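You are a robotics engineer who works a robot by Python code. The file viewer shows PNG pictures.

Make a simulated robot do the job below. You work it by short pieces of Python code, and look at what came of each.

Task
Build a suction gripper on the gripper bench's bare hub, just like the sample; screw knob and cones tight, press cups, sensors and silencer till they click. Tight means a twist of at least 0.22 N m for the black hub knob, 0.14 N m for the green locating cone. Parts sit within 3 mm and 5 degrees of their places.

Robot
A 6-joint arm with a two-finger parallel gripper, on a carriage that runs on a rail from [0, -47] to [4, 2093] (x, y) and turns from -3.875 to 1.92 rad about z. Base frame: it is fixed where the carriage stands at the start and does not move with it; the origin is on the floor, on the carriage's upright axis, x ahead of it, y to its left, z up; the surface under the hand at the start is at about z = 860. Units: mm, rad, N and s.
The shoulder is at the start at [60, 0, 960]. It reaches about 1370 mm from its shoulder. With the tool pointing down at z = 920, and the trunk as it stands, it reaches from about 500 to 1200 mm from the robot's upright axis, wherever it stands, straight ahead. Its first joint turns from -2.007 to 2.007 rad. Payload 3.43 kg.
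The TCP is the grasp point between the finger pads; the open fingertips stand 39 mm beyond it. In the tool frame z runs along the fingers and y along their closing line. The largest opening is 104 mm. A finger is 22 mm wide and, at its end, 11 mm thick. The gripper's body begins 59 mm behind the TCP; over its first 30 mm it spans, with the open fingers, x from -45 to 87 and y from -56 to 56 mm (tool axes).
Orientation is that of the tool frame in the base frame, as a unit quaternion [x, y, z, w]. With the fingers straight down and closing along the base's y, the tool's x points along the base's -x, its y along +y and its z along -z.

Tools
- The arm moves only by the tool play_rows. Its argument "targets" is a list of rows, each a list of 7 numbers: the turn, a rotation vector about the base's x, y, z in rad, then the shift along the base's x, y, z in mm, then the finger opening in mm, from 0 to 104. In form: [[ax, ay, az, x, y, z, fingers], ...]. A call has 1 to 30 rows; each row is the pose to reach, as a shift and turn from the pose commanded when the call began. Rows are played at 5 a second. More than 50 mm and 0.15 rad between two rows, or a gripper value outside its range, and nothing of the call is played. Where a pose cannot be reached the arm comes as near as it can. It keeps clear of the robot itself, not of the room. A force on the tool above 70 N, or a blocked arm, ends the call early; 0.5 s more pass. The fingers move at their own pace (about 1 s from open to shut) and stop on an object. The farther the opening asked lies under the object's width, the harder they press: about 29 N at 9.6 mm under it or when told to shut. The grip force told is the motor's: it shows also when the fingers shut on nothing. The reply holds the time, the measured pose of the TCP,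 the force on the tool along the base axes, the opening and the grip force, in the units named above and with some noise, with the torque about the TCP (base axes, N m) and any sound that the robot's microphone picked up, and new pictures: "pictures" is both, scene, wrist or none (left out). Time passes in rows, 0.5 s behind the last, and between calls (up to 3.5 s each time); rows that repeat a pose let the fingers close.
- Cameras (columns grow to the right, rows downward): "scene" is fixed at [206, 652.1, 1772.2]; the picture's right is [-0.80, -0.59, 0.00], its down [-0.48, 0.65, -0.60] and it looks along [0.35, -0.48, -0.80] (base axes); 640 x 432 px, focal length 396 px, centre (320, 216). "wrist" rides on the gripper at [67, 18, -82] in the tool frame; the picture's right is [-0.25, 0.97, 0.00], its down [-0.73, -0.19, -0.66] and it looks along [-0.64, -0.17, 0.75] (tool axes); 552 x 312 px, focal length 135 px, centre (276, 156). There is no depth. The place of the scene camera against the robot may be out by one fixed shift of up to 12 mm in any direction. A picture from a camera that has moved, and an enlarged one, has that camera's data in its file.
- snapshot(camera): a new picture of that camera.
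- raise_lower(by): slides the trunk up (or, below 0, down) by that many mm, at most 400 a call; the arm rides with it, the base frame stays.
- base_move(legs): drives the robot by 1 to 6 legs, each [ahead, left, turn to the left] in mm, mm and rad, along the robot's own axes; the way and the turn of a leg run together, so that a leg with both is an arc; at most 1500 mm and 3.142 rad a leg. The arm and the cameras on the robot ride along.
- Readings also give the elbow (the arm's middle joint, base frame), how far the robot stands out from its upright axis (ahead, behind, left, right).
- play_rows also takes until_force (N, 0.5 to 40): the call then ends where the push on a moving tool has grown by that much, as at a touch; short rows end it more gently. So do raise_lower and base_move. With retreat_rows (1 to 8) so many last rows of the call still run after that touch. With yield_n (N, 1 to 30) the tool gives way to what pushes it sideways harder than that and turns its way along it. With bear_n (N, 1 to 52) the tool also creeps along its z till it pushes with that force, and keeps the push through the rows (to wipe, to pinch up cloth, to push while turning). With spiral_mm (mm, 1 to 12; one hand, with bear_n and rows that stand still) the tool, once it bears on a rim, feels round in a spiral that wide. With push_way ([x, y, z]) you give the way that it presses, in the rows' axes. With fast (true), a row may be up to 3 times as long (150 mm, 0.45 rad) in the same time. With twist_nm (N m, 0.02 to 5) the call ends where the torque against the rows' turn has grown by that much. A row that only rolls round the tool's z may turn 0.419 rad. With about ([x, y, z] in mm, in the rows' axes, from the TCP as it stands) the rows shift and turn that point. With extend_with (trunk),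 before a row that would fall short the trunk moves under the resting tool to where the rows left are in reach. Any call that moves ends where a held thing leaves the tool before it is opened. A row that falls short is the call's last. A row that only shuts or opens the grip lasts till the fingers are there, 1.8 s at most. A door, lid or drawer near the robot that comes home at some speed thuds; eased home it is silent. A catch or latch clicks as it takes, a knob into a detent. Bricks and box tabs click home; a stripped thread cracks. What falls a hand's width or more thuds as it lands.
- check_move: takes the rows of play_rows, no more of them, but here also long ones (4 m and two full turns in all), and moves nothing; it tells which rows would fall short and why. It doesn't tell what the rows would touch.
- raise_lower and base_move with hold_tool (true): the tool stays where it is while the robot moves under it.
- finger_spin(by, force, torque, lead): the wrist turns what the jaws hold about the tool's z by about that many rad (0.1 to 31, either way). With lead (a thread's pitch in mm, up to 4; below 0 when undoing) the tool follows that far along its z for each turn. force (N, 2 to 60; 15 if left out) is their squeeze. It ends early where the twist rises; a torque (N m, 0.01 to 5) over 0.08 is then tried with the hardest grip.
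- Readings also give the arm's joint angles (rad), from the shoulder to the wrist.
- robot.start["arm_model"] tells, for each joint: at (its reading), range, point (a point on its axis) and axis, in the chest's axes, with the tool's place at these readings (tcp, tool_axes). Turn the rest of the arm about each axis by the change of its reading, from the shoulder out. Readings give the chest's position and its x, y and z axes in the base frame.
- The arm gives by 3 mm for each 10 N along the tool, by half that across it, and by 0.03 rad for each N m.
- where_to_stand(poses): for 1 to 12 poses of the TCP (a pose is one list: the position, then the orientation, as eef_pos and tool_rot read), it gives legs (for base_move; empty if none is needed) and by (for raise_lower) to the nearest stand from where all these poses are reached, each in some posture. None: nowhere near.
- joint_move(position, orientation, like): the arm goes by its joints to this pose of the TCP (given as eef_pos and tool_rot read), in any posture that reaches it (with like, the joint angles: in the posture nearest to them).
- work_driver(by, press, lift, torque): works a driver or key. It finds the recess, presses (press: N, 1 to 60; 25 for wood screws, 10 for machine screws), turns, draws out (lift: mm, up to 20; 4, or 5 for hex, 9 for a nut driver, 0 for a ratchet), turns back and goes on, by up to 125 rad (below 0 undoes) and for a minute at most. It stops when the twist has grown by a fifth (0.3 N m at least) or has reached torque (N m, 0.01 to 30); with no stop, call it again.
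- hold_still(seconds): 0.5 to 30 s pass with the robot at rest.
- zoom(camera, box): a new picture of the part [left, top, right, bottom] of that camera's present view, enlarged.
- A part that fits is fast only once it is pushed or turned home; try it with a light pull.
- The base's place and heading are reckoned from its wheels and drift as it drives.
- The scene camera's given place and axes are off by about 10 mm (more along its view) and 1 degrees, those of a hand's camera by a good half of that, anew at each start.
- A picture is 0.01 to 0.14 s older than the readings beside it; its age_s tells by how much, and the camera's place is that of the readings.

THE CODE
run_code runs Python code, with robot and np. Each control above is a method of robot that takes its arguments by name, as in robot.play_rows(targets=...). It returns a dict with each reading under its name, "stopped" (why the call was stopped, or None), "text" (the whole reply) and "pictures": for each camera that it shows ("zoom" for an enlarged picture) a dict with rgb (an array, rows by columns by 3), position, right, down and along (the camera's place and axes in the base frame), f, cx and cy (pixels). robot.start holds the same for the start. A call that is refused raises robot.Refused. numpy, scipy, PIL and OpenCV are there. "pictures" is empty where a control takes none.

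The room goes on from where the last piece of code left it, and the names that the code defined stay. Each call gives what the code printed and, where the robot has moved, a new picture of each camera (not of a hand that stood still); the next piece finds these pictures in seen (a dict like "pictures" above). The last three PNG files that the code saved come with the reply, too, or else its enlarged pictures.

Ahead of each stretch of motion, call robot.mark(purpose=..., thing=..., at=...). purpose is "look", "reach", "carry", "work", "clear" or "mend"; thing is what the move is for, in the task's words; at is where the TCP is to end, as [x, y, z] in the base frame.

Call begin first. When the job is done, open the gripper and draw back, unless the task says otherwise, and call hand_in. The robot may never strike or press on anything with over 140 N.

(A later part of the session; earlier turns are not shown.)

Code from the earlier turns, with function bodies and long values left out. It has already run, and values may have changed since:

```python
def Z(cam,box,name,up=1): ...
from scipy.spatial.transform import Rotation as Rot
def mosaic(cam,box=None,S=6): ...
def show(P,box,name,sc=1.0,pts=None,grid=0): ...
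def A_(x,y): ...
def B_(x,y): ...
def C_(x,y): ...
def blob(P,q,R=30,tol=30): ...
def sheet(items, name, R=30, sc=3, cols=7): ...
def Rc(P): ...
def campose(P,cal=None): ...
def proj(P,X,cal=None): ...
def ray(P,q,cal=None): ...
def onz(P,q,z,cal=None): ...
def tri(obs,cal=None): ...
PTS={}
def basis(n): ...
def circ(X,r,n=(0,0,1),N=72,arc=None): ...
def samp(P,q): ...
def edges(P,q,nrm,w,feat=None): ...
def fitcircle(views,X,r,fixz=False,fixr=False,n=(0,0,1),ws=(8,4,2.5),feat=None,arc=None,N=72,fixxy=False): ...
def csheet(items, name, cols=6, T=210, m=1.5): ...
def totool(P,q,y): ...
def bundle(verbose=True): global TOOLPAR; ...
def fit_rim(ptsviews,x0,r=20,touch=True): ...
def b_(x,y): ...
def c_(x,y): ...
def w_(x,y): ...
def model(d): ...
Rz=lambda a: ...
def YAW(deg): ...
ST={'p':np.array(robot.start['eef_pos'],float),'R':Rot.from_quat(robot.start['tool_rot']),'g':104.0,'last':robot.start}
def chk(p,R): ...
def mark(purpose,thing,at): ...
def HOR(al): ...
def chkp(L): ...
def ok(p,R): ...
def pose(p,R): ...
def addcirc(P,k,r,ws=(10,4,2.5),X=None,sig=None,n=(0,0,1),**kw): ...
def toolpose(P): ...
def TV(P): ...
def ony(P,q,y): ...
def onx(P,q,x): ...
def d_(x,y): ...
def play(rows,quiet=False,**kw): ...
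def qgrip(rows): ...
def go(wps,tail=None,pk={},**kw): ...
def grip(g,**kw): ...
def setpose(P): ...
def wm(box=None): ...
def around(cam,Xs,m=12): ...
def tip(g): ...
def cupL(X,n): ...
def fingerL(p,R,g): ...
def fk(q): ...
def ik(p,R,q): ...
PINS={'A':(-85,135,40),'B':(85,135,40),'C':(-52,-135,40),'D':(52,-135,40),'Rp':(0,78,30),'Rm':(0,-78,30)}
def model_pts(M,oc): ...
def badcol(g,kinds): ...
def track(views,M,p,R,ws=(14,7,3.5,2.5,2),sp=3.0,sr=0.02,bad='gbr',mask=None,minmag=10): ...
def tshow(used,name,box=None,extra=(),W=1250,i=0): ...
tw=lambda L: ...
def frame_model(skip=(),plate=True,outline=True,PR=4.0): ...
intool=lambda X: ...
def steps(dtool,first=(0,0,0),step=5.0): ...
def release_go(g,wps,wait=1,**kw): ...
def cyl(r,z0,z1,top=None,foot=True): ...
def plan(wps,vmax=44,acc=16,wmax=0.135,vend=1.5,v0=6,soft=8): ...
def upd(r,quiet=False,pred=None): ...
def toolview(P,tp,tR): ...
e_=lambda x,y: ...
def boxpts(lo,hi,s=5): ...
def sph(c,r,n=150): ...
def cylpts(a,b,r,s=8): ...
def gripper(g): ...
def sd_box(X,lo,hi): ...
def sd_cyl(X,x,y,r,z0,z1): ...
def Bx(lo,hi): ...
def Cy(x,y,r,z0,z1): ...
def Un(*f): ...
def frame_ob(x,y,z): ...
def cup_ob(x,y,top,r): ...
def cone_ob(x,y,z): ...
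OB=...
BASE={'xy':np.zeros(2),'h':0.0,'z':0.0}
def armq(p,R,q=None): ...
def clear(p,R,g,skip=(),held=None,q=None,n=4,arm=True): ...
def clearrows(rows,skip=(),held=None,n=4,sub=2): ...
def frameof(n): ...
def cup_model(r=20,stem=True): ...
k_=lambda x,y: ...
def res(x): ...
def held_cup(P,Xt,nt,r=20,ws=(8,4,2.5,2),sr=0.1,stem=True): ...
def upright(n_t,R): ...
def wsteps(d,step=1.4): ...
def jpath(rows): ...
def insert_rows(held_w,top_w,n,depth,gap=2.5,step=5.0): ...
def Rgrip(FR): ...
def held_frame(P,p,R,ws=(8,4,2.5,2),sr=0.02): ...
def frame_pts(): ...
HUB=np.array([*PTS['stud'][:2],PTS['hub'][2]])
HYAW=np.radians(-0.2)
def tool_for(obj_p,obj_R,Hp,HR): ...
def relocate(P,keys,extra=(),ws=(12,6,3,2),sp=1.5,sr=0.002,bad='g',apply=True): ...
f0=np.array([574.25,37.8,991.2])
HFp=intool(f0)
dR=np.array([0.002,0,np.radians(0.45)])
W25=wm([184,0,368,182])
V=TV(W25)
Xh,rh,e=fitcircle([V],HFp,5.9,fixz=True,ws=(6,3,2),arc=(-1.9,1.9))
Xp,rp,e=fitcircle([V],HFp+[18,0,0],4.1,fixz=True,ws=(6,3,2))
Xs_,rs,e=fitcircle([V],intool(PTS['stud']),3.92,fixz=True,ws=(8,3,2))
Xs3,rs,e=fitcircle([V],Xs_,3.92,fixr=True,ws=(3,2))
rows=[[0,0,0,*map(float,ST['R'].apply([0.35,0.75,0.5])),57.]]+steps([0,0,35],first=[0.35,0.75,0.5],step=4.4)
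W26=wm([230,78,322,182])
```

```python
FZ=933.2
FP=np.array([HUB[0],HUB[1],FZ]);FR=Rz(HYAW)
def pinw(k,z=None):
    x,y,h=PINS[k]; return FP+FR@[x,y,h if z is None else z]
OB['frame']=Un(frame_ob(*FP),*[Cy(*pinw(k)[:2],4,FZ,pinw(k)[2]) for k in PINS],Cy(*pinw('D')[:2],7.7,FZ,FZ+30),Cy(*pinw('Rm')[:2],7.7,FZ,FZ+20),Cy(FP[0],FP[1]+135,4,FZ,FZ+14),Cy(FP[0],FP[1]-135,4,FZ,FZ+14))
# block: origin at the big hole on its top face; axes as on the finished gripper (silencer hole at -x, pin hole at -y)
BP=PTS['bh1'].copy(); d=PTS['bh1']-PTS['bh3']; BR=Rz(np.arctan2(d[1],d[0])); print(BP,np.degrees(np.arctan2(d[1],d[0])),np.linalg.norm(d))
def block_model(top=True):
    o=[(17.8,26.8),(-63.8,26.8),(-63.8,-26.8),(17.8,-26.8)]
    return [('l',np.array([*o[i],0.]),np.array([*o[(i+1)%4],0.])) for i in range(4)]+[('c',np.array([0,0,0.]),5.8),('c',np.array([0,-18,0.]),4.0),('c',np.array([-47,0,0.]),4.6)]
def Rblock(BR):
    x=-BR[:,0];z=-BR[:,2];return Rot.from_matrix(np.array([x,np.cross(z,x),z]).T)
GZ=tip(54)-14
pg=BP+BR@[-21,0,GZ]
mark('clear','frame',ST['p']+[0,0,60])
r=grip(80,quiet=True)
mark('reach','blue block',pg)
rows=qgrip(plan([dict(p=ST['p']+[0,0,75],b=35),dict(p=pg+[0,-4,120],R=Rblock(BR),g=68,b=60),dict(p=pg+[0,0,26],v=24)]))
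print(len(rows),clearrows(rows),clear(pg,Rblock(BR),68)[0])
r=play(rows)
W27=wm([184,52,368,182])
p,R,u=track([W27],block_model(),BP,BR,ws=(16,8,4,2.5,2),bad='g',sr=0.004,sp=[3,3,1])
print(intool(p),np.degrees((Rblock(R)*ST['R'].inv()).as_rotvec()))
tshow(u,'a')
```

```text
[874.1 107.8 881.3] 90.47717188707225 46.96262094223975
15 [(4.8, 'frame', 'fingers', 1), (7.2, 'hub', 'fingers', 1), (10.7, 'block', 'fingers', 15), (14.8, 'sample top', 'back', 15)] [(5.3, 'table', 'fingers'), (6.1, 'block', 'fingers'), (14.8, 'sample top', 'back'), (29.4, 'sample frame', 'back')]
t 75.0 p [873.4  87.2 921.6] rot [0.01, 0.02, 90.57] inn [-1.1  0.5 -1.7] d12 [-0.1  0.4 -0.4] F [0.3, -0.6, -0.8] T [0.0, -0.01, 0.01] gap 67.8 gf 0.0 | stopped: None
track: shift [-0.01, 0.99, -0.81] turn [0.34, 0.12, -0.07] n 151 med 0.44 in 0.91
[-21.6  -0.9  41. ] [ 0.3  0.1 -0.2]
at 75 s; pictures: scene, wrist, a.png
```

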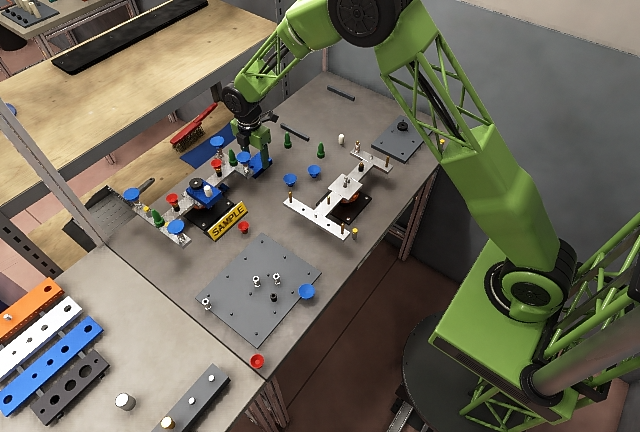

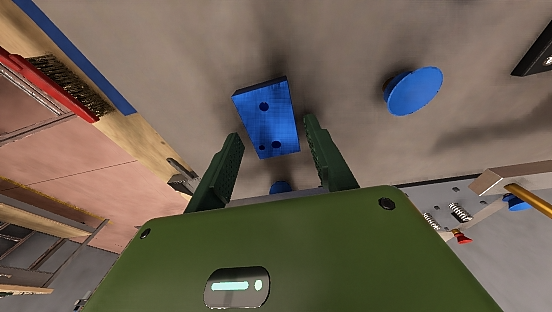

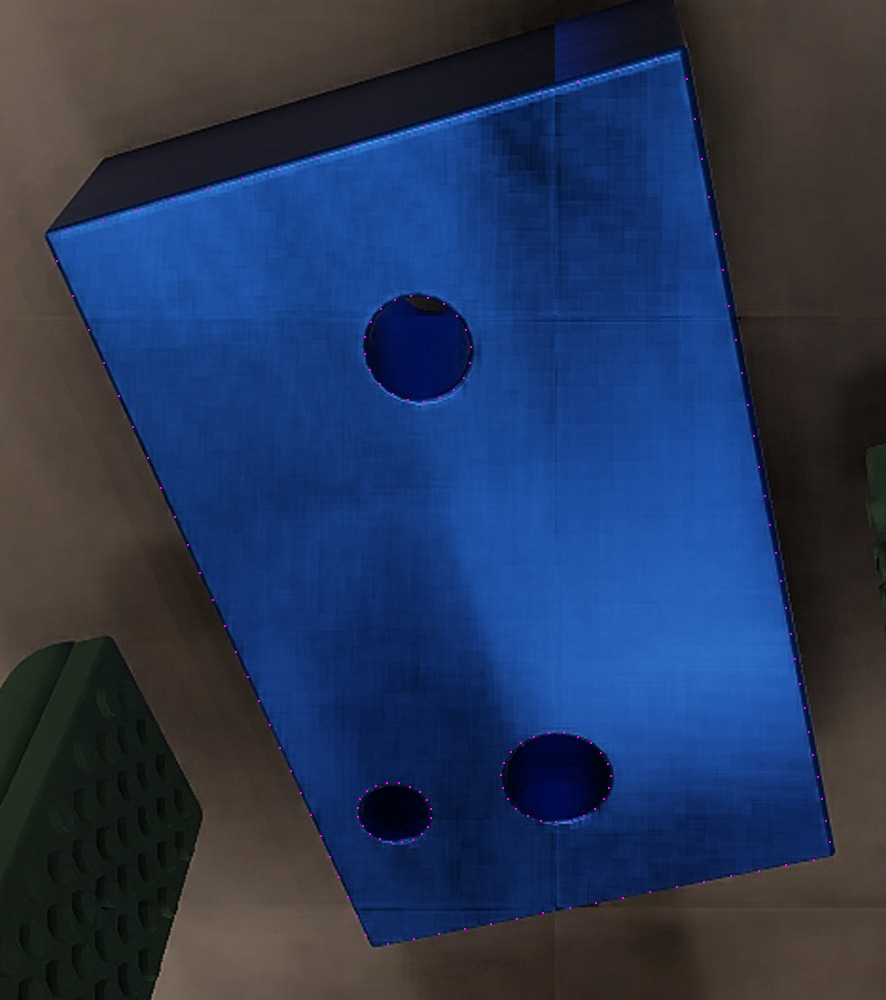

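```python
BP,BR=p,Rz(np.arctan2(R[1,0],R[0,0])); BP[2]=881.0
pg=BP+BR@[-21,0,GZ]
r=go([dict(p=pg+[0,0,16],R=Rblock(BR),b=4,v=14),dict(p=pg,v=12)])
r=grip(44)
W28=wm([184,78,368,182])
HBp,HBR,u=track([TV(W28)],block_model(),intool(BP),ST['R'].inv().as_matrix()@BR,ws=(10,5,2.5,2),bad='g',sr=0.004,sp=[3,3,1])
print(HBp)
del OB['block']
ph,Rh=tool_for(HUB+[0,0,50+22+7],Rz(HYAW),HBp,HBR)
hp=HBp+boxpts([-64,-27,-22],[18,27,0],6)@HBR.T
rows=plan([dict(p=ST['p']+[-3,-6,75],b=45),dict(p=[760,50,1045],R=YAW(60),b=60),dict(p=ph+[0,0,28],R=Rh,b=12),dict(p=ph,v=14)])
print(len(rows),clearrows(rows,held=hp))
mark('carry','blue block',ph-[0,0,45])
r=play(rows)
W29=wm([92,0,460,208])
show(W29,[600,0,2700,1250],'a',0.6,grid=100)
```

```text
t 76.2 p [872.7  87.  895.7] rot [0.02, -0.02, 90.5] inn [-2.1 -1.1 -1.3] d12 [ 0.5 -0.9  0.3] F [-0.2, -0.7, 0.3] T [-0.01, -0.01, 0.01] gap 67.8 gf 0.0 | stopped: None
t 77.0 p [872.7  86.9 895.7] rot [0.01, -0.04, 90.44] inn [-0.1 -0.2  0. ] d12 [-0.4 -1.1 -0.8] F [0.4, -0.2, 0.5] T [0.03, 0.04, 0.02] gap 53.8 gf 28.3 | stopped: None
    mean force: [0.18, -0.18, 0.33]
track: shift [0.26, 1.2, 0.2] turn [-0.09, -0.32, -0.06] n 143 med 0.38 in 0.9
[-21.6  -0.3  14.9]
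18 [(5.4, 'table', 'held', 1), (6.7, 'hub', 'held', 18), (14.2, 'sample top', 'back', 1), (24.2, 'sample frame', 'held', 2)]
t 81.0 p [ 554.4   39.6 1015.4] rot [-0.15, 0.26, -0.26] inn [0.9 1.  0.3] d12 [-1.5  0.5 -0.7] F [0.3, -0.2, -2.1] T [0.03, 0.0, 0.0] gap 53.8 gf 28.0 | stopped: None
at 81 s; pictures: scene, wrist, a.png
```

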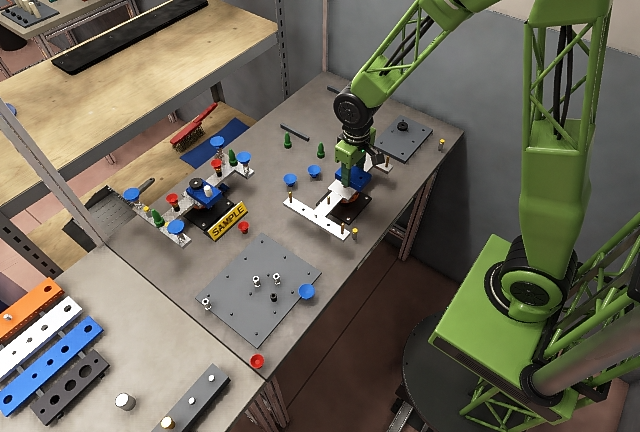

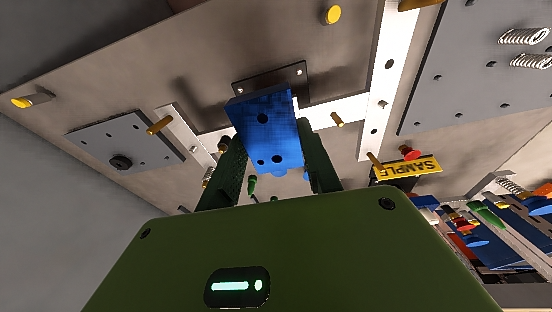

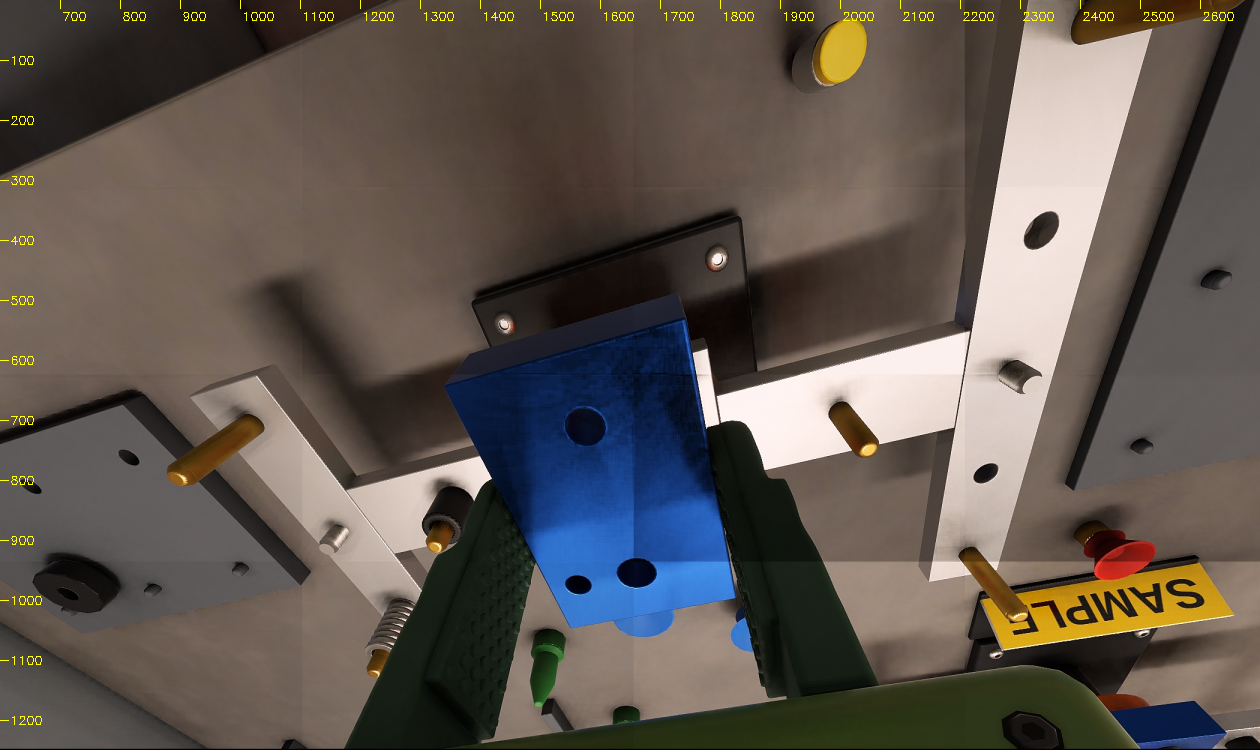

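```python
def frame_model(skip=(),plate=True,outline=True,PR=4.0,b=0.25):
    M=[]
    o=[(100-b,150-b),(-100+b,150-b),(-100+b,120+b),(-17.5+b,120+b),(-17.5+b,35-b),(-35+b,35-b),(-35+b,-35+b),(-17.5+b,-35+b),(-17.5+b,-120-b),(-67+b,-120-b),(-67+b,-150+b),(67-b,-150+b),(67-b,-120-b),(17.5-b,-120-b),(17.5-b,-35+b),(35-b,-35+b),(35-b,35-b),(17.5-b,35-b),(17.5-b,120+b),(100-b,120+b)]
    if outline:
        for i in range(len(o)):
            a,c=o[i],o[(i+1)%len(o)]
            if not plate and max(abs(a[1]),abs(c[1]))<=35: continue
            M.append(('l',np.array([*a,0.]),np.array([*c,0.])))
    if plate=='holes': M+=[('c',np.array([0,0,0.]),5.9),('c',np.array([0,-18,0.]),4.0)]
    for k,x in(('S1',-42),('S2',42)):
        if k not in skip: M.append(('c',np.array([x,135,0.]),4.5))
    for k,(x,y,h) in PINS.items():
        if k not in skip: M+=[('s',np.array([x,y,2.]),np.array([x,y,h-5.]),PR),('n',np.array([x,y,0.]),PR)]
    return M
u=relocate(W29,['sen1','hs2','hs3','red1','th3'],bad='gb')
S7=around('scene',[HUB+[x,y,z] for x in(-110,110) for y in(-160,160) for z in(0,90)],m=2)
p1,R1,u1=track([W29],frame_model(skip=('D','Rm'),plate=False),FP,FR,ws=(10,5,2.5,2),bad='gb',sr=0.01)
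p2,R2,u2=track([S7],frame_model(skip=('D','Rm'),plate=False),FP,FR,ws=(6,3,2),bad='gb',sr=[.001,.001,.02],sp=[2,2,.1])
HBp2,HBR2,u3=track([TV(W29)],block_model(),HBp,HBR,ws=(4,2.5,2),bad='g',sr=0.006,sp=[3,3,1])
bw=tw(HBp2);bR=ST['R'].as_matrix()@HBR2
print('block',bw,np.degrees(Rot.from_matrix(bR).as_rotvec()).round(2).tolist())
p3,R3,u4=track([S7],block_model(),bw,bR,ws=(5,3,2),bad='g',sr=0.003,sp=[2,2,.2]);print(p3)
tshow(u1,'a');tshow(u4,'b',box=[1900,900,2300,1250])
```

```text
track: shift [-0.5, 1.07, 1.39] turn [0.04, 0.03, 0.08] n 143 med 0.27 in 0.8
tool at [ 554.9   38.6 1014. ]
track: shift [0.62, -0.7, -0.28] turn [0.14, -0.04, 0.02] n 488 med 0.48 in 0.89
track: shift [0.25, -0.32, -0.0] turn [0.02, -0.01, -0.13] n 478 med 0.26 in 0.99
track: shift [0.04, 0.29, -0.37] turn [0.19, 0.37, 0.14] n 134 med 0.33 in 0.93
block [576.4  38.4 999.4] [-0.27, 0.31, -0.45]
track: shift [-0.28, 0.3, -0.01] turn [-0.02, 0.02, 0.01] n 65 med 0.21 in 0.97
[576.1  38.6 999.4]
at 81 s; pictures: a.png, b.png
```

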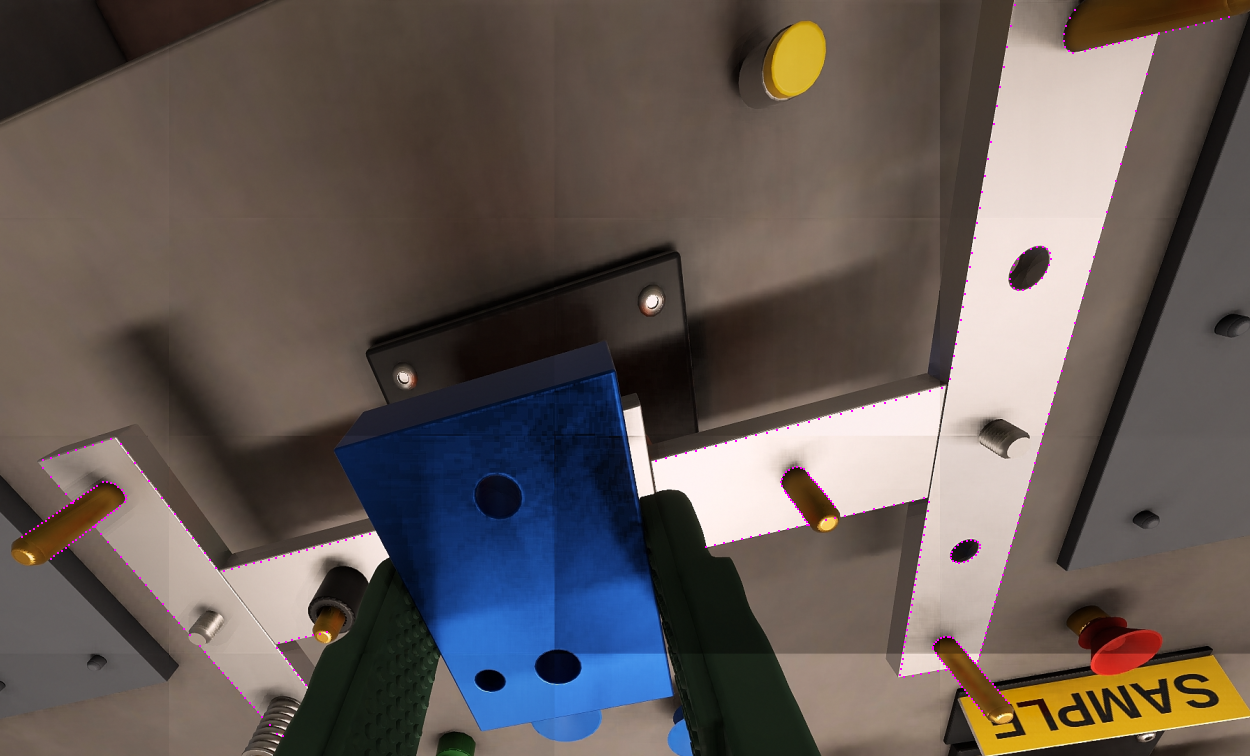

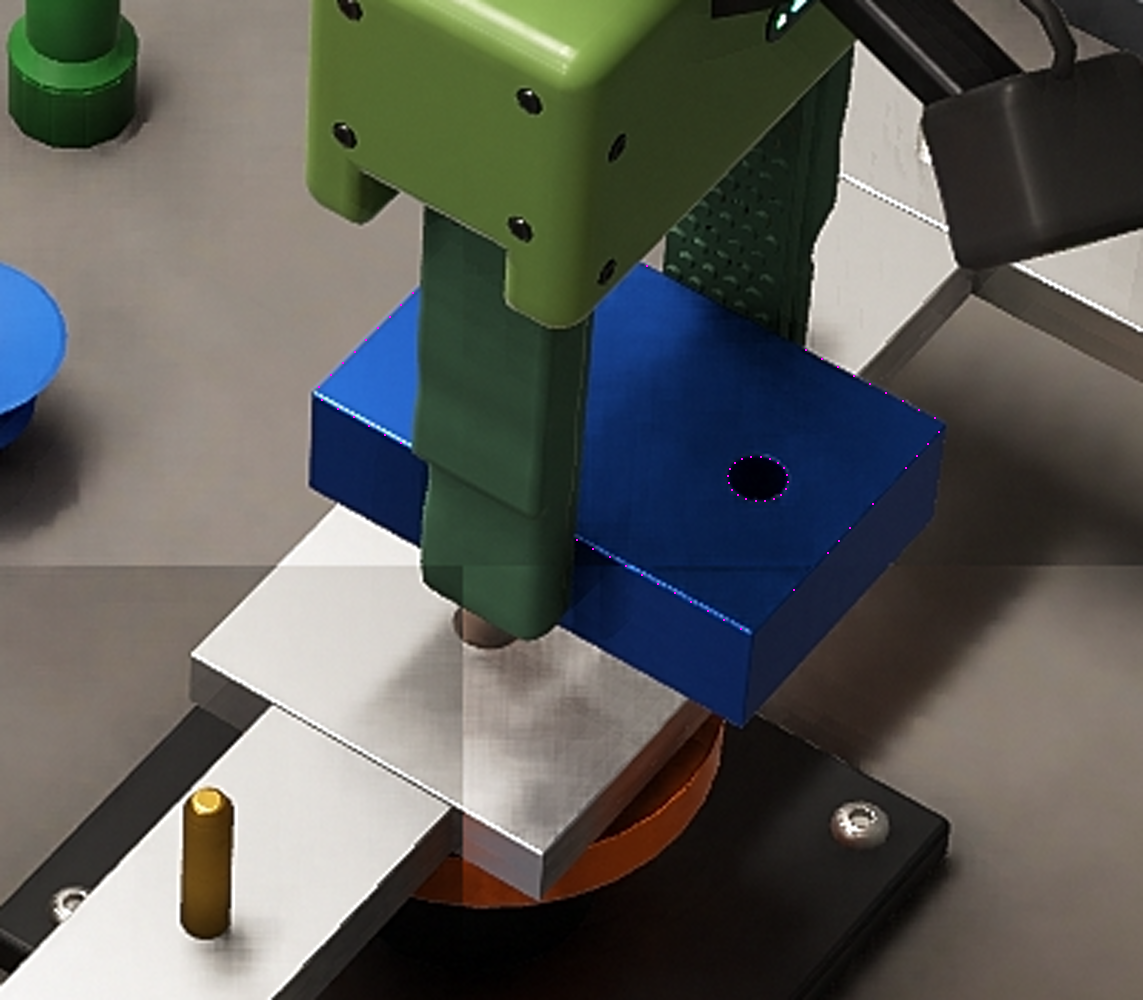

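```python
FP=np.array([575.45,38.1,FZ]);FR=Rz(np.radians(-0.3))
def with_turn(rows,dR,about,n=2):
    dR=np.array(dR,float)
    for i,r_ in enumerate(rows):
        k=min(1,(i+1)/n); r_[:3]=list(map(float,dR*k)); c=Rot.from_rotvec(dR*k).apply(ST['p']-about)-(ST['p']-about); r_[3:6]=list(map(float,np.array(r_[3:6])+c))
    return rows
b0=np.array([576.1,38.7,999.4]); bb=b0-22*bR[:,2]
rows=with_turn(insert_rows(bb,PTS['stud'],[0,0,1],39.5,step=4.5),np.radians([0.2,-0.25,0.2]),bb)
r=play(rows,until_force=10)
W30=wm([230,104,322,208])
show(W30,[1380,624,1932,1248],'a',1.5,grid=100)
```

```text
t 83.0 p [555.2  39.7 992.6] rot [-0.03, 0.23, -0.05] inn None d12 [ 0.6 -0.7 -1.3] F [1.7, -0.1, -3.1] T [-0.02, 0.03, 0.0] gap 53.8 gf 28.0 | stopped: stopped in row 7: the force on the tool changed by as much as was asked; the commanded pose now lies on the row's line, as far along as the tool got
at 83 s; pictures: scene, wrist, a.png
```

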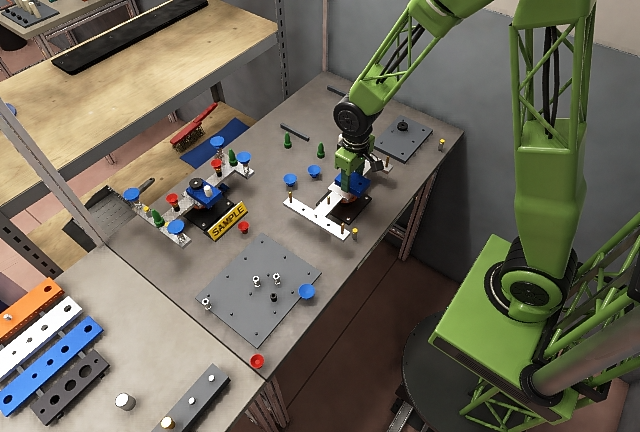

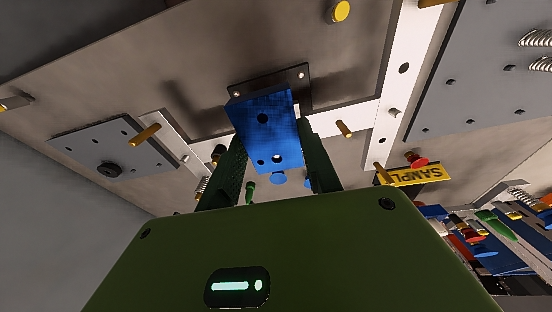

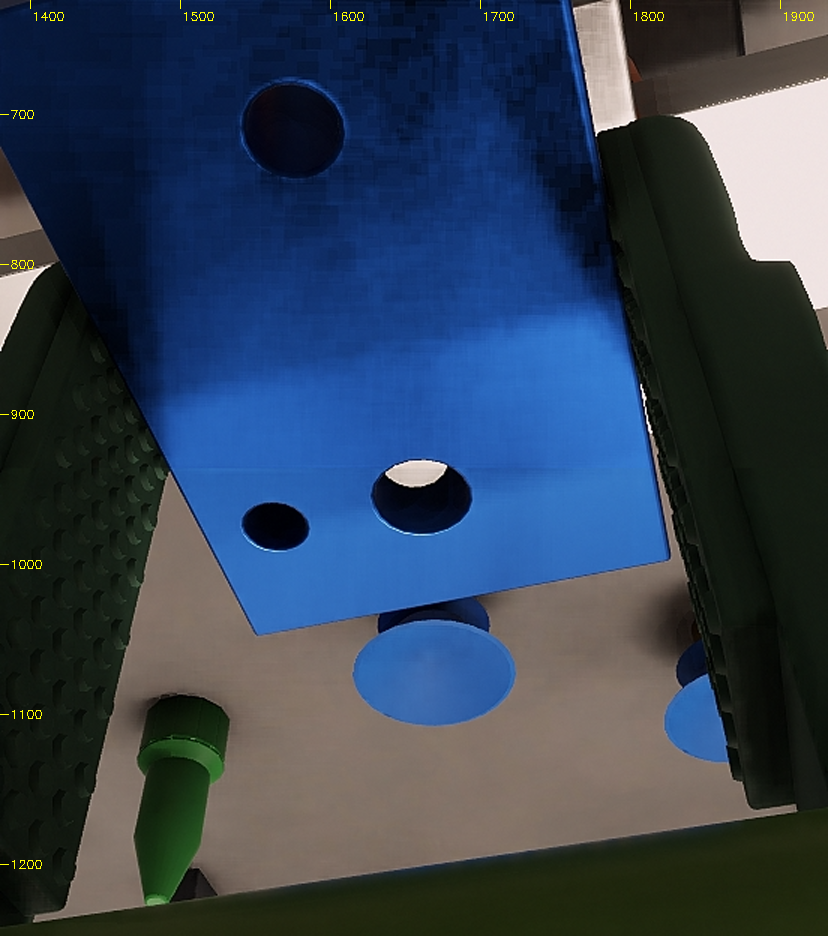

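```python
W30=wm([92,0,460,208])
V=TV(W30)
Xh,rh,e=fitcircle([V],HBp2,5.8,fixz=True,ws=(4,2));print('hole',Xh,rh,e)
u=relocate(W30,['sen1','hs2','hs3','red1','th3','cupA'],bad='g',extra=[(m[0],*[FP+FR@v if isinstance(v,np.ndarray) else v for v in m[1:]]) for m in frame_model(skip=('D','Rm'),plate=False)])
print('stud by landmarks',intool(PTS['stud']))
for z in (Xh[2]+6.0,Xh[2]+6.8):
    Xs_,rs,e=fitcircle([V],[Xh[0],Xh[1]-.5,z],3.92,fixz=True,fixr=True,ws=(6,3,2),arc=(np.pi-0.9,np.pi+1.3));print('stud',Xs_,e)
csheet([('',V,[circ(Xh,rh),circ(Xs_,3.92)])],'a',cols=1,T=620,m=1.3)
```

```text
hole [-21.6  -0.   14.5] 5.800125578109898 0.22243443964351428
track: shift [0.56, 0.52, 1.04] turn [-0.0, 0.03, 0.08] n 671 med 0.48 in 0.84
tool at [554.6  39.1 991.5]
stud by landmarks [-20.6  -0.7  20.3]
stud [-21.1  -0.8  20.5] 0.2264063829294688
stud [-21.8  -1.   21.3] 0.22174773693973668
at 83 s; pictures: a.png
```

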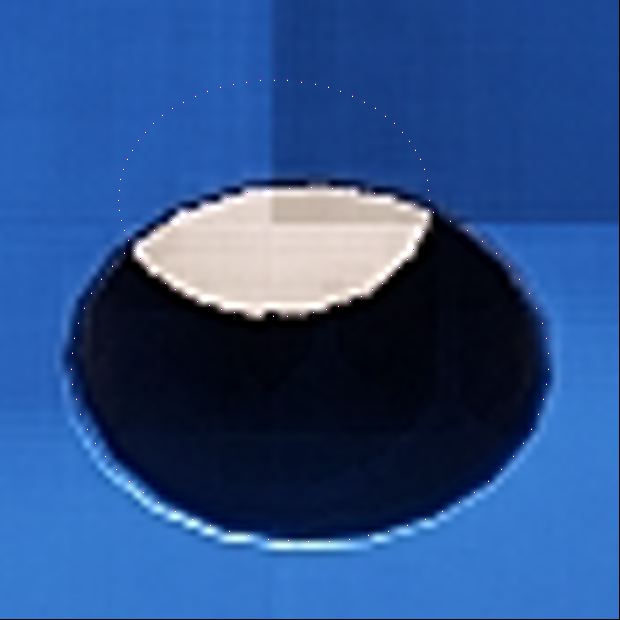

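```python
f=[0.6,-0.85,0]
rows=[[0,0,0,*map(float,ST['R'].apply(f)),float(ST['g'])]]+steps([0,0,23.5],first=f,step=4.0)
r=play(rows,until_force=12)
W31=wm([230,104,322,208])
show(W31,[1380,624,1932,1248],'a',1.5,grid=100)
```

```text
t 84.2 p [554.9  39.3 992. ] rot [-0.03, 0.3, -0.06] inn None d12 [ 0.6 -0.7 -1.3] F [0.0, 0.2, -2.7] T [0.0, 0.0, -0.01] gap 53.8 gf 28.0 | stopped: stopped in row 4: the force on the tool changed by as much as was asked; the commanded pose now lies on the row's line, as far along as the tool got
at 84 s; pictures: scene, wrist, a.png
```

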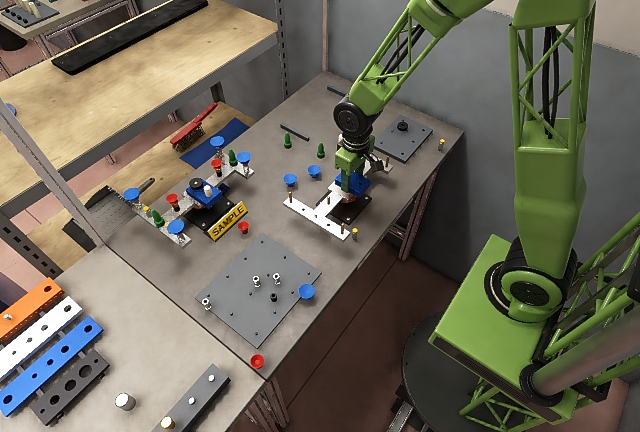

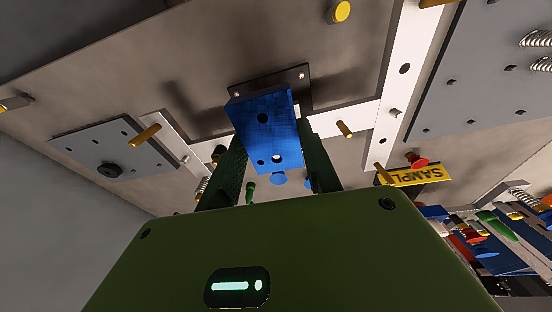

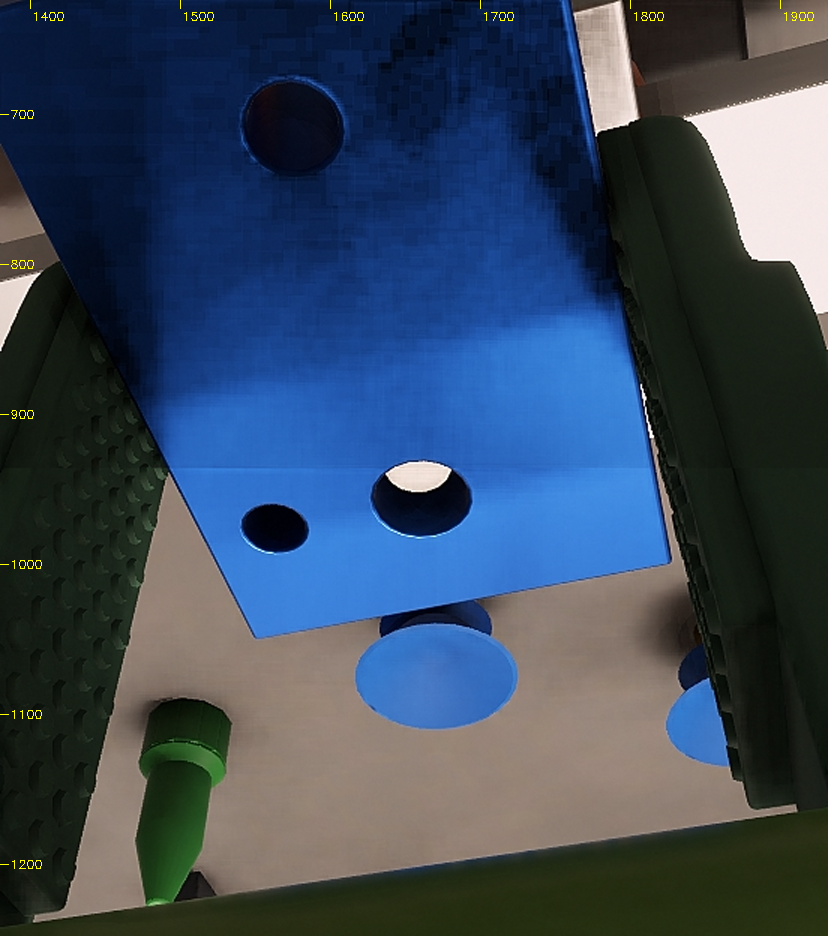

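```python
def fm_world(skip=('D','Rm'),**kw): return [(m[0],*[FP+FR@v if isinstance(v,np.ndarray) else v for v in m[1:]]) for m in frame_model(skip=skip,plate=False,**kw)]
W31=wm([92,0,460,208]);V=TV(W31)
HBp3,HBR3,u3=track([V],block_model(),HBp2,HBR2,ws=(6,3,2),bad='g',sr=0.03,sp=[.3,.5,1])
u=relocate(W31,['sen1','hs2','hs3','red1','th3','cupA'],bad='g',extra=fm_world())
bw=tw(HBp3);bR=ST['R'].as_matrix()@HBR3
print('block',bw,np.degrees(Rot.from_matrix(bR).as_rotvec()).round(2).tolist(),'bottom',bw-22*bR[:,2])
Xh,rh,e=fitcircle([V],HBp3,5.8,fixz=True,ws=(4,2));print('hole',Xh,rh,e,'stud by landmarks',intool(PTS['stud']))
for z in (Xh[2]+5.5,Xh[2]+6.0,Xh[2]+6.5):
    Xs_,rs,e=fitcircle([V],[Xh[0],Xh[1]-.5,z],3.92,fixz=True,fixr=True,ws=(6,3,2),arc=(np.pi-0.9,np.pi+1.3));print('stud',Xs_,e)
S7=around('scene',[HUB+[x,y,z] for x in(-64,30) for y in(-30,30) for z in(10,60)],m=2)
p3,R3,u4=track([S7],block_model(),bw,bR,ws=(5,3,2),bad='g',sr=0.01,sp=[2,2,.2]);print(p3)
tshow(u3,'a');tshow(u4,'b',box=[1950,950,2250,1220],extra=[circ(HUB+[0,0,34],5),circ(HUB+[0,0,12],5)])
```

```text
track: shift [0.17, 0.11, -0.58] turn [-0.29, -0.86, -0.17] n 128 med 0.29 in 0.87
track: shift [0.59, 0.54, 1.2] turn [0.01, 0.04, 0.09] n 670 med 0.48 in 0.86
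tool at [554.3  38.8 990.8]
block [575.6  38.8 976.8] [0.17, -0.52, -0.1] bottom [575.8  38.9 954.8]
hole [-21.4  -0.   13.9] 5.839159424892085 0.21542037441380085 stud by landmarks [-21.   -0.3  19.6]
stud [-21.1  -0.4  19.4] 0.11016461429285616
stud [-21.5  -0.5  19.9] 0.20859771433285917
stud [-22.   -0.6  20.4] 0.1975410057416907
track: shift [-0.11, 0.09, -0.0] turn [-0.08, 0.02, -0.08] n 72 med 0.13 in 0.97
[575.5  38.9 976.8]
at 84 s; pictures: a.png, b.png
```

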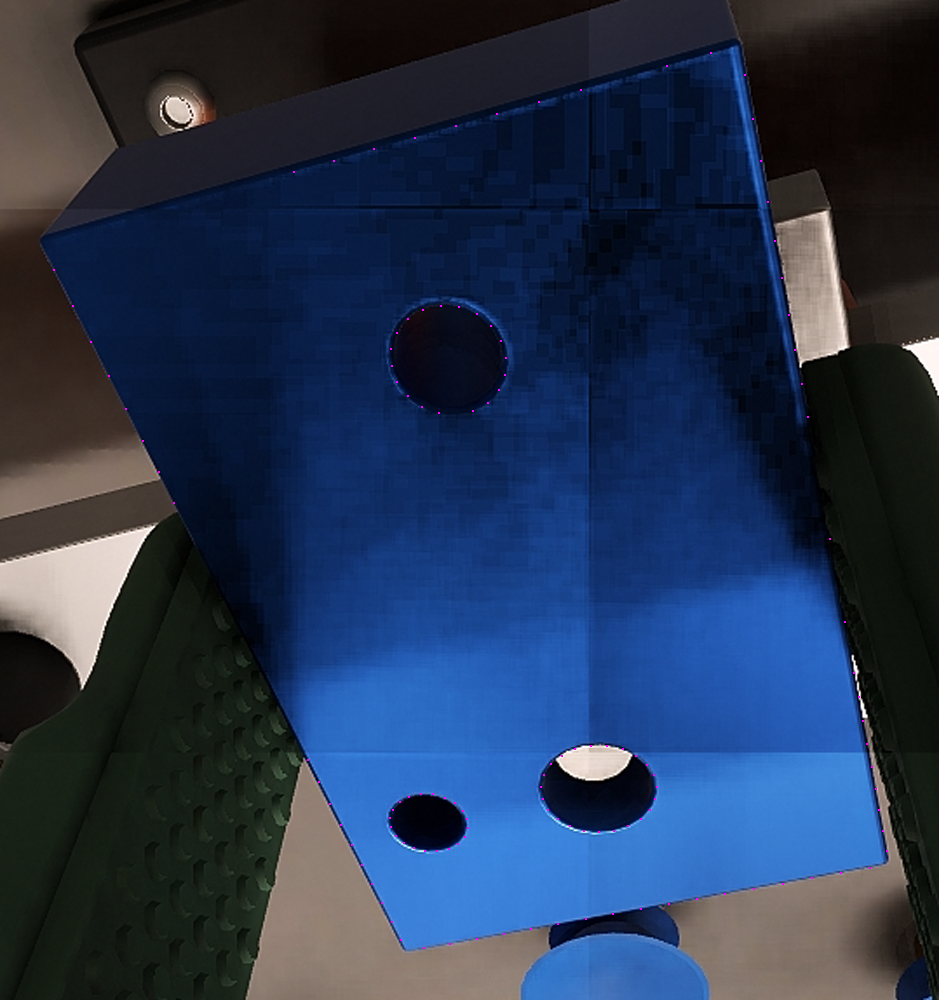

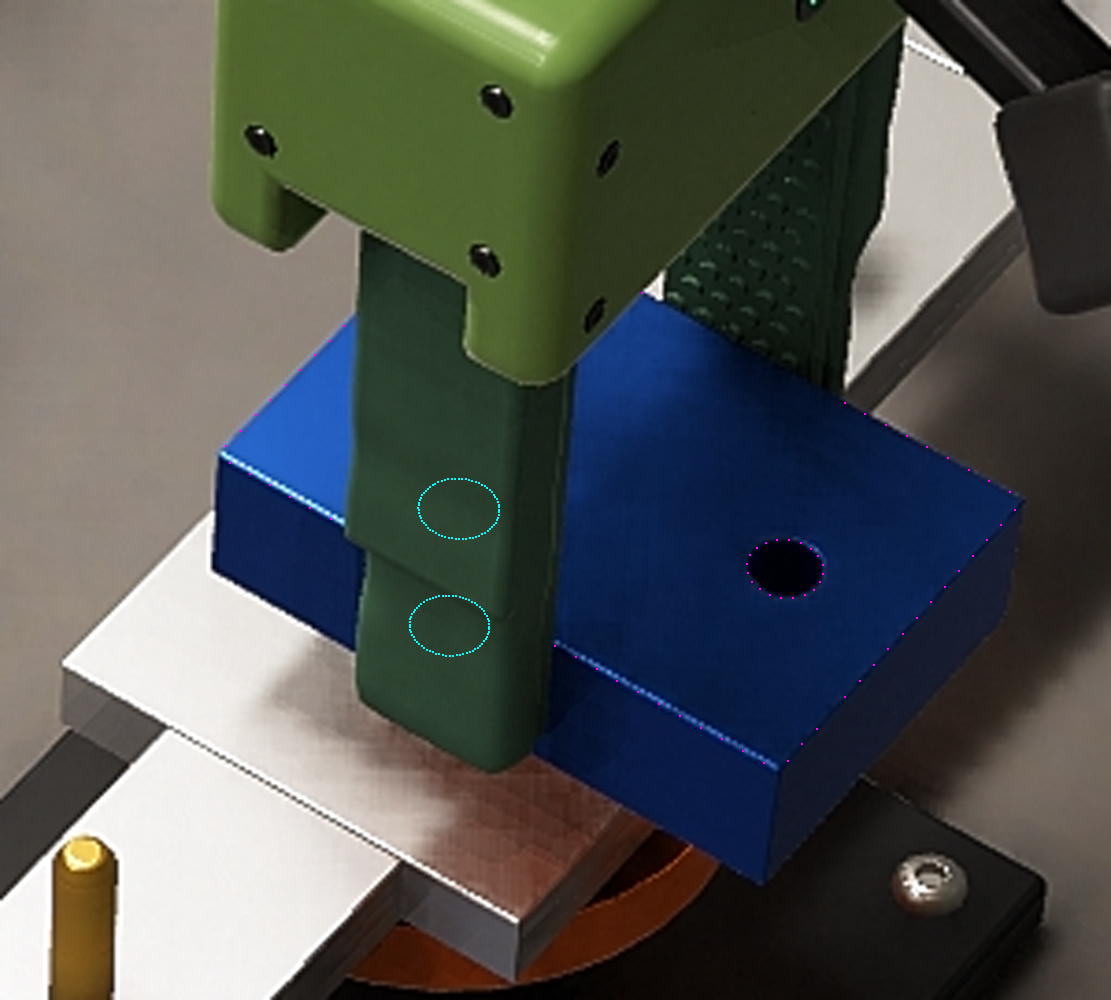

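```python
bb=bw-22*bR[:,2]
d=np.array([HUB[0]-bb[0],HUB[1]-bb[1],1.5])
rows=with_turn([[0,0,0,*map(float,d*[.5,.5,1]),44.],[0,0,0,*map(float,d),44.]],np.radians([-0.1,0.5,-0.1]),bb)
r=play(rows)
def block_check():
    global HBp3,HBR3,bw,bR
    W=wm([92,0,460,208]);V=TV(W)
    HBp3,HBR3,u3=track([V],block_model(),HBp3,HBR3,ws=(4,2),bad='g',sr=0.01,sp=[.3,.5,.5])
    u=relocate(W,['sen1','hs2','hs3','red1','th3','cupA'],bad='g',extra=fm_world())
    bw=tw(HBp3);bR=ST['R'].as_matrix()@HBR3
    print('block',bw,np.degrees(Rot.from_matrix(bR).as_rotvec()).round(2).tolist(),'bottom - stud',np.round(bw-22*bR[:,2]-HUB,2).tolist())
    return W
W32=block_check()
show(W32,[1500,860,1800,1060],'a',3)
```

```text
t 85.1 p [554.   38.3 992.7] rot [-0.06, 0.79, -0.19] inn [ 0.2 -0.6  0.6] d12 [ 0.5  0.5 -1.7] F [-0.4, 0.8, -2.5] T [0.01, 0.02, 0.03] gap 53.8 gf 28.3 | stopped: None
track: shift [0.04, 0.01, -0.04] turn [-0.05, 0.04, 0.02] n 133 med 0.26 in 0.92
track: shift [-0.65, 0.58, 0.51] turn [-0.21, -0.06, -0.03] n 670 med 0.48 in 0.81
tool at [554.7  37.7 992.2]
block [575.8  37.8 977.9] [0.41, 0.11, -0.13] bottom - stud [0.57, -0.46, 34.77]
at 85 s; pictures: scene, wrist, a.png
```

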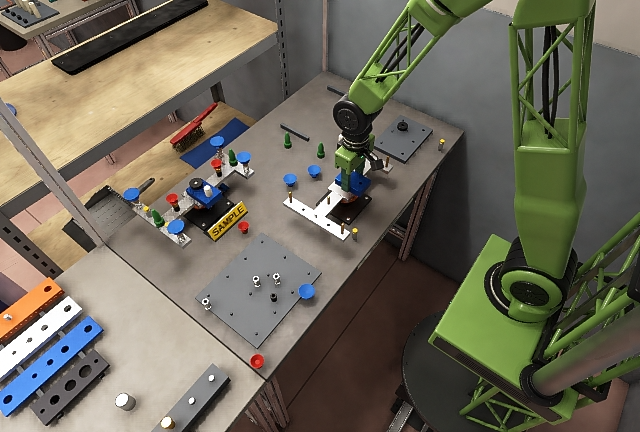

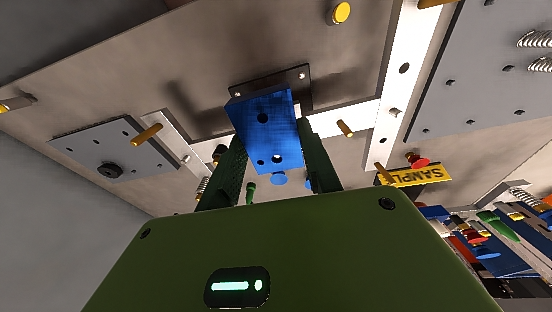

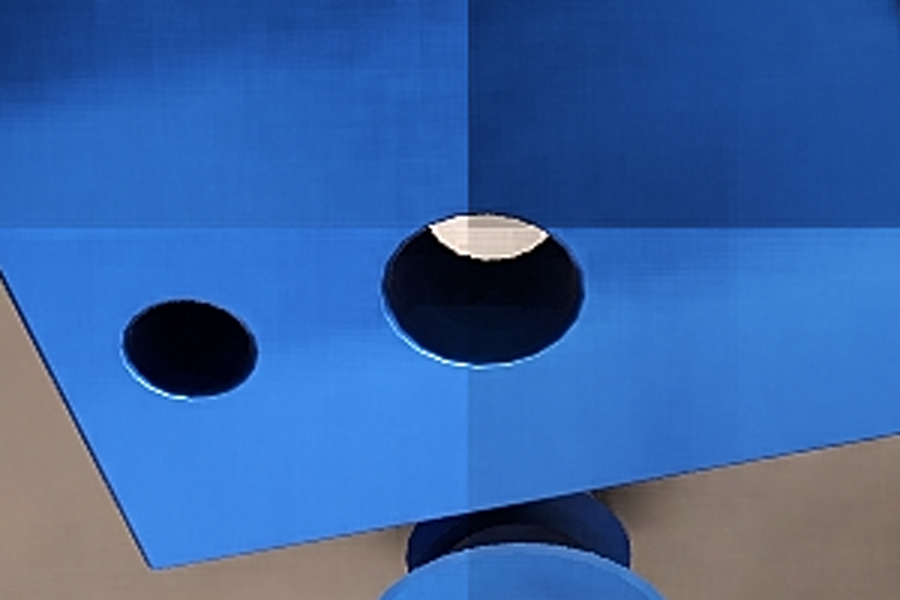

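```python
mark('work','blue block',ST['p']-[0,0,23])
r=play([[0,0,0,0,0,0,44.]]*3,bear_n=10,spiral_mm=2)
W33=block_check()
show(W33,[1380,624,1932,1248],'a',1.5)
```

```text
t 89.4 p [554.5  38.2 969.9] rot [0.18, 1.12, -0.59] inn None d12 [-0.3  0.7  0.4] F [0.9, 0.5, -2.6] T [0.0, 0.0, 0.0] gap 53.8 gf 27.8 | stopped: stopped in row 3: it sank and bears again, or is held from two sides; the commanded pose is now the measured one
    mean force: [-0.47, -0.32, 1.94] / the tool went since the first touch: [0.0, 0.9, -21.8]
track: shift [-0.01, -0.06, -0.01] turn [0.17, -0.2, -0.0] n 129 med 0.28 in 0.9
track: shift [0.27, -0.66, 0.19] turn [0.01, 0.07, 0.11] n 604 med 0.47 in 0.78
tool at [554.3  38.8 969.7]
block [575.4  38.6 955.4] [0.25, 0.11, -0.67] bottom - stud [0.12, 0.31, 12.26]
at 89 s; pictures: scene, wrist, a.png
```

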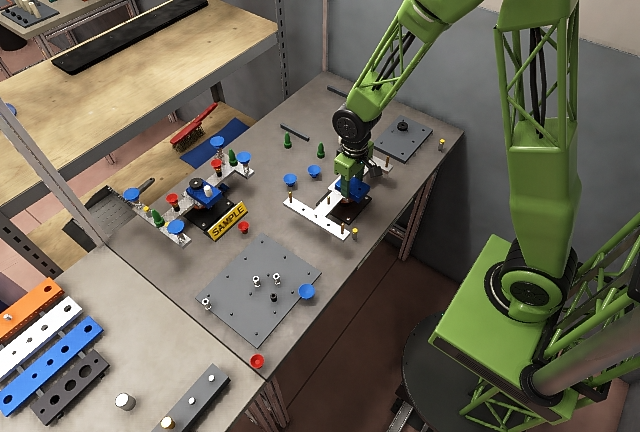

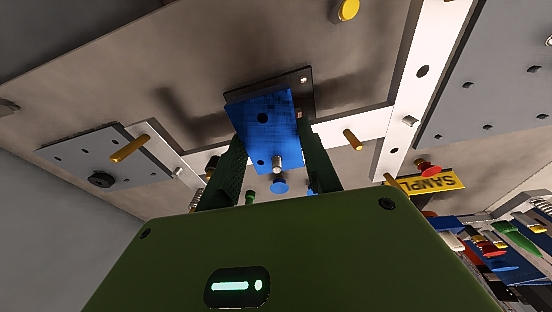

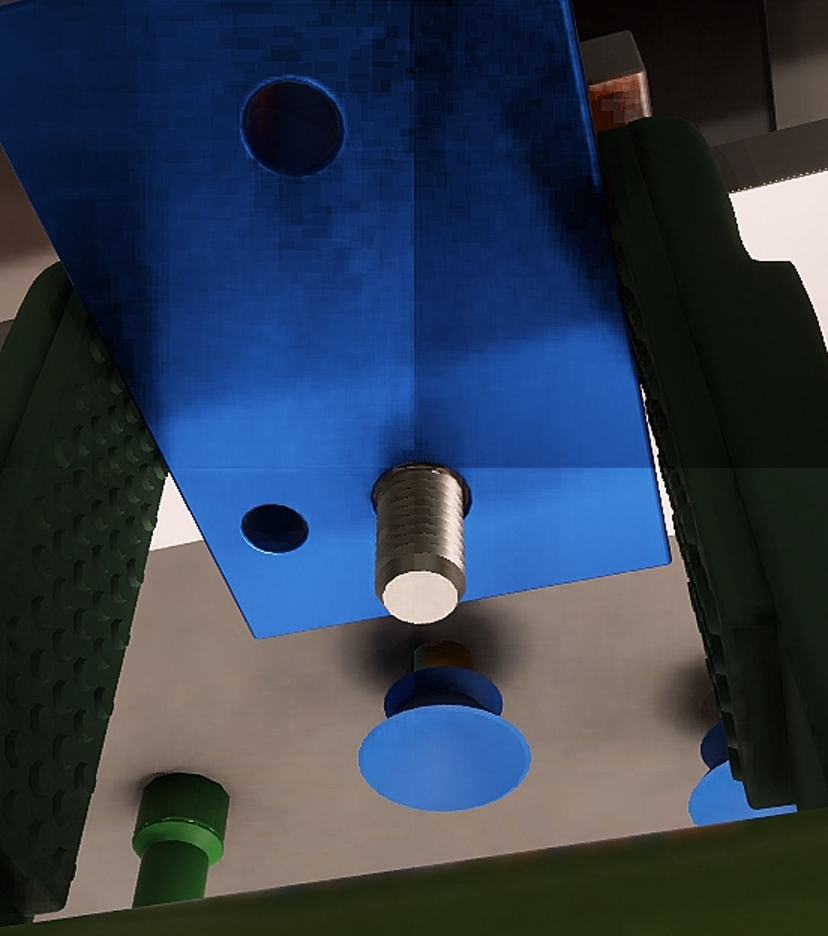

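```python
OB['block']=Bx([HUB[0]-64,HUB[1]-27.5,FZ],[HUB[0]+18,HUB[1]+27.5,955.4])
KN=PTS['knob'].copy()
def turn_base(a,quiet=False):
    h0=ST['last']['robot x, y, heading']
    r=robot.base_move(legs=[[0,0,float(a)]])
    upd(r,quiet); x,y,h=r['robot x, y, heading']; BASE['h']=float(np.arctan2(r['chest axes'][0][1],r['chest axes'][0][0])) if False else h
    print('    base',h0,'->',r['robot x, y, heading'],r['chest position'],r['chest axes'][0]); return r
def pre(p,R,a):
    """the pose that a carriage turn by a brings to (p,R)"""
    Q=Rot.from_rotvec([0,0,-a]); c=np.array([0.4,1.5,0]); return Q.apply(np.array(p)-c)+c,Q*R
a=-0.22
p1,R1=pre([KN[0],KN[1],975],YAW(80),a)
mark('clear','blue block',ST['p']+[0,0,60])
r=grip(64,quiet=True)
mark('reach','black knob',[KN[0],KN[1],903])
rows=qgrip(plan([dict(p=ST['p']+[0,0,65],b=25),dict(p=[620,-120,1035],R=YAW(65),g=50,b=50),dict(p=p1,R=R1)],soft=0,vend=8))
print(len(rows),clearrows(rows),robot.check_move(targets=rows)['text'][:100])
r=play(rows)
r=turn_base(a)
```

```text
16 [(4.1, 'block', 'fingers', 1), (11.2, 'frame', 'fingers', 1), (14.8, 'hub', 'fingers', 1), (56.0, 'sil', 'fingers', 16)] every row is in reach
t 93.8 p [ 653.9 -195.6  974.6] rot [-0.03, 0.02, 92.62] inn [ 0.2 -0.  -0.5] d12 [0.6 0.4 0.7] F [0.5, -0.3, 0.4] T [-0.01, 0.01, -0.02] gap 49.5 gf 0.1 | stopped: None
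t 95.1 p [ 594.  -335.8  974.5] rot [-0.08, -0.01, 79.86] inn None d12 [-0.7 -0.3 -0.2] F [0.2, -0.6, -0.7] T [0.01, 0.0, -0.03] gap 49.5 gf 0.0 | stopped: None
    base [0.4, 2.1, -0.0] -> [1.7, -1.1, -0.224] [1.0, 0.6, 959.9] [0.9752, -0.2213, 0.0]
at 95 s; pictures: scene, wrist
```

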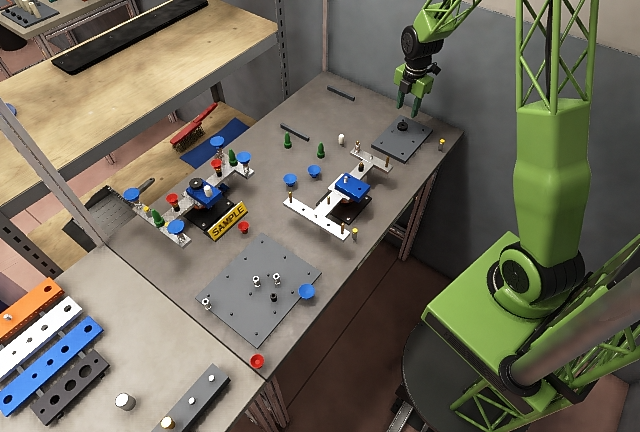

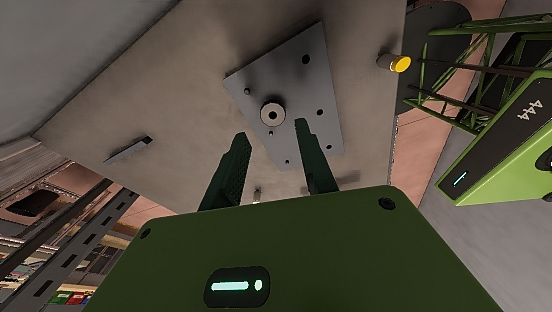

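```python
W34=wm([230,26,414,182])
pr,Rr=ST['p'].copy(),ST['R']
u=relocate(W34,['th1','th2','th3','sen2'],sp=[6,6,1],sr=[.002,.002,.01],ws=(20,10,5,2.5,2))
print('reckoning error',ST['p']-pr,np.degrees((ST['R']*Rr.inv()).as_rotvec()))
X,rr,e=fitcircle([W34],KN,5.4,fixz=True,ws=(8,4,2));print(X,rr,e)
q=proj(W34,circ(X,17.5,N=360));t=np.gradient(q,axis=0);nr=np.c_[t[:,1],-t[:,0]];nr/=np.linalg.norm(nr,axis=1,keepdims=True)
e,m=edges(W34,q,nr,6);E=onz(W34,e,X[2])-X;rad=np.hypot(E[:,0],E[:,1]);an=np.arctan2(E[:,1],E[:,0])
for n in (8,10,12,16): 
    c=((rad-rad.mean())*np.exp(1j*n*an)).mean();print(n,round(abs(c),3),'corner at',np.degrees(np.angle(c)/n).round(1))
print(rad.mean(),np.percentile(rad,[5,95]))
csheet([('',W34,[circ(X,rr),circ(X,17.5)])],'a',cols=1,T=700,m=1.8)
```

```text
track: shift [0.26, 0.36, 1.0] turn [-0.08, 0.11, -0.02] n 86 med 0.48 in 0.97
tool at [ 593.8 -336.1  973.5]
reckoning error [-0.3 -0.4 -1. ] [ 0.1 -0.1  0. ]
[ 595.  -333.2  890.1] 5.867274272550552 0.23136621923525835
8 0.028 corner at 13.5
10 0.006 corner at -14.3
12 0.137 corner at 12.8
16 0.02 corner at 3.2
17.027252557233464 [16.3 17.7]
at 95 s; pictures: a.png
```

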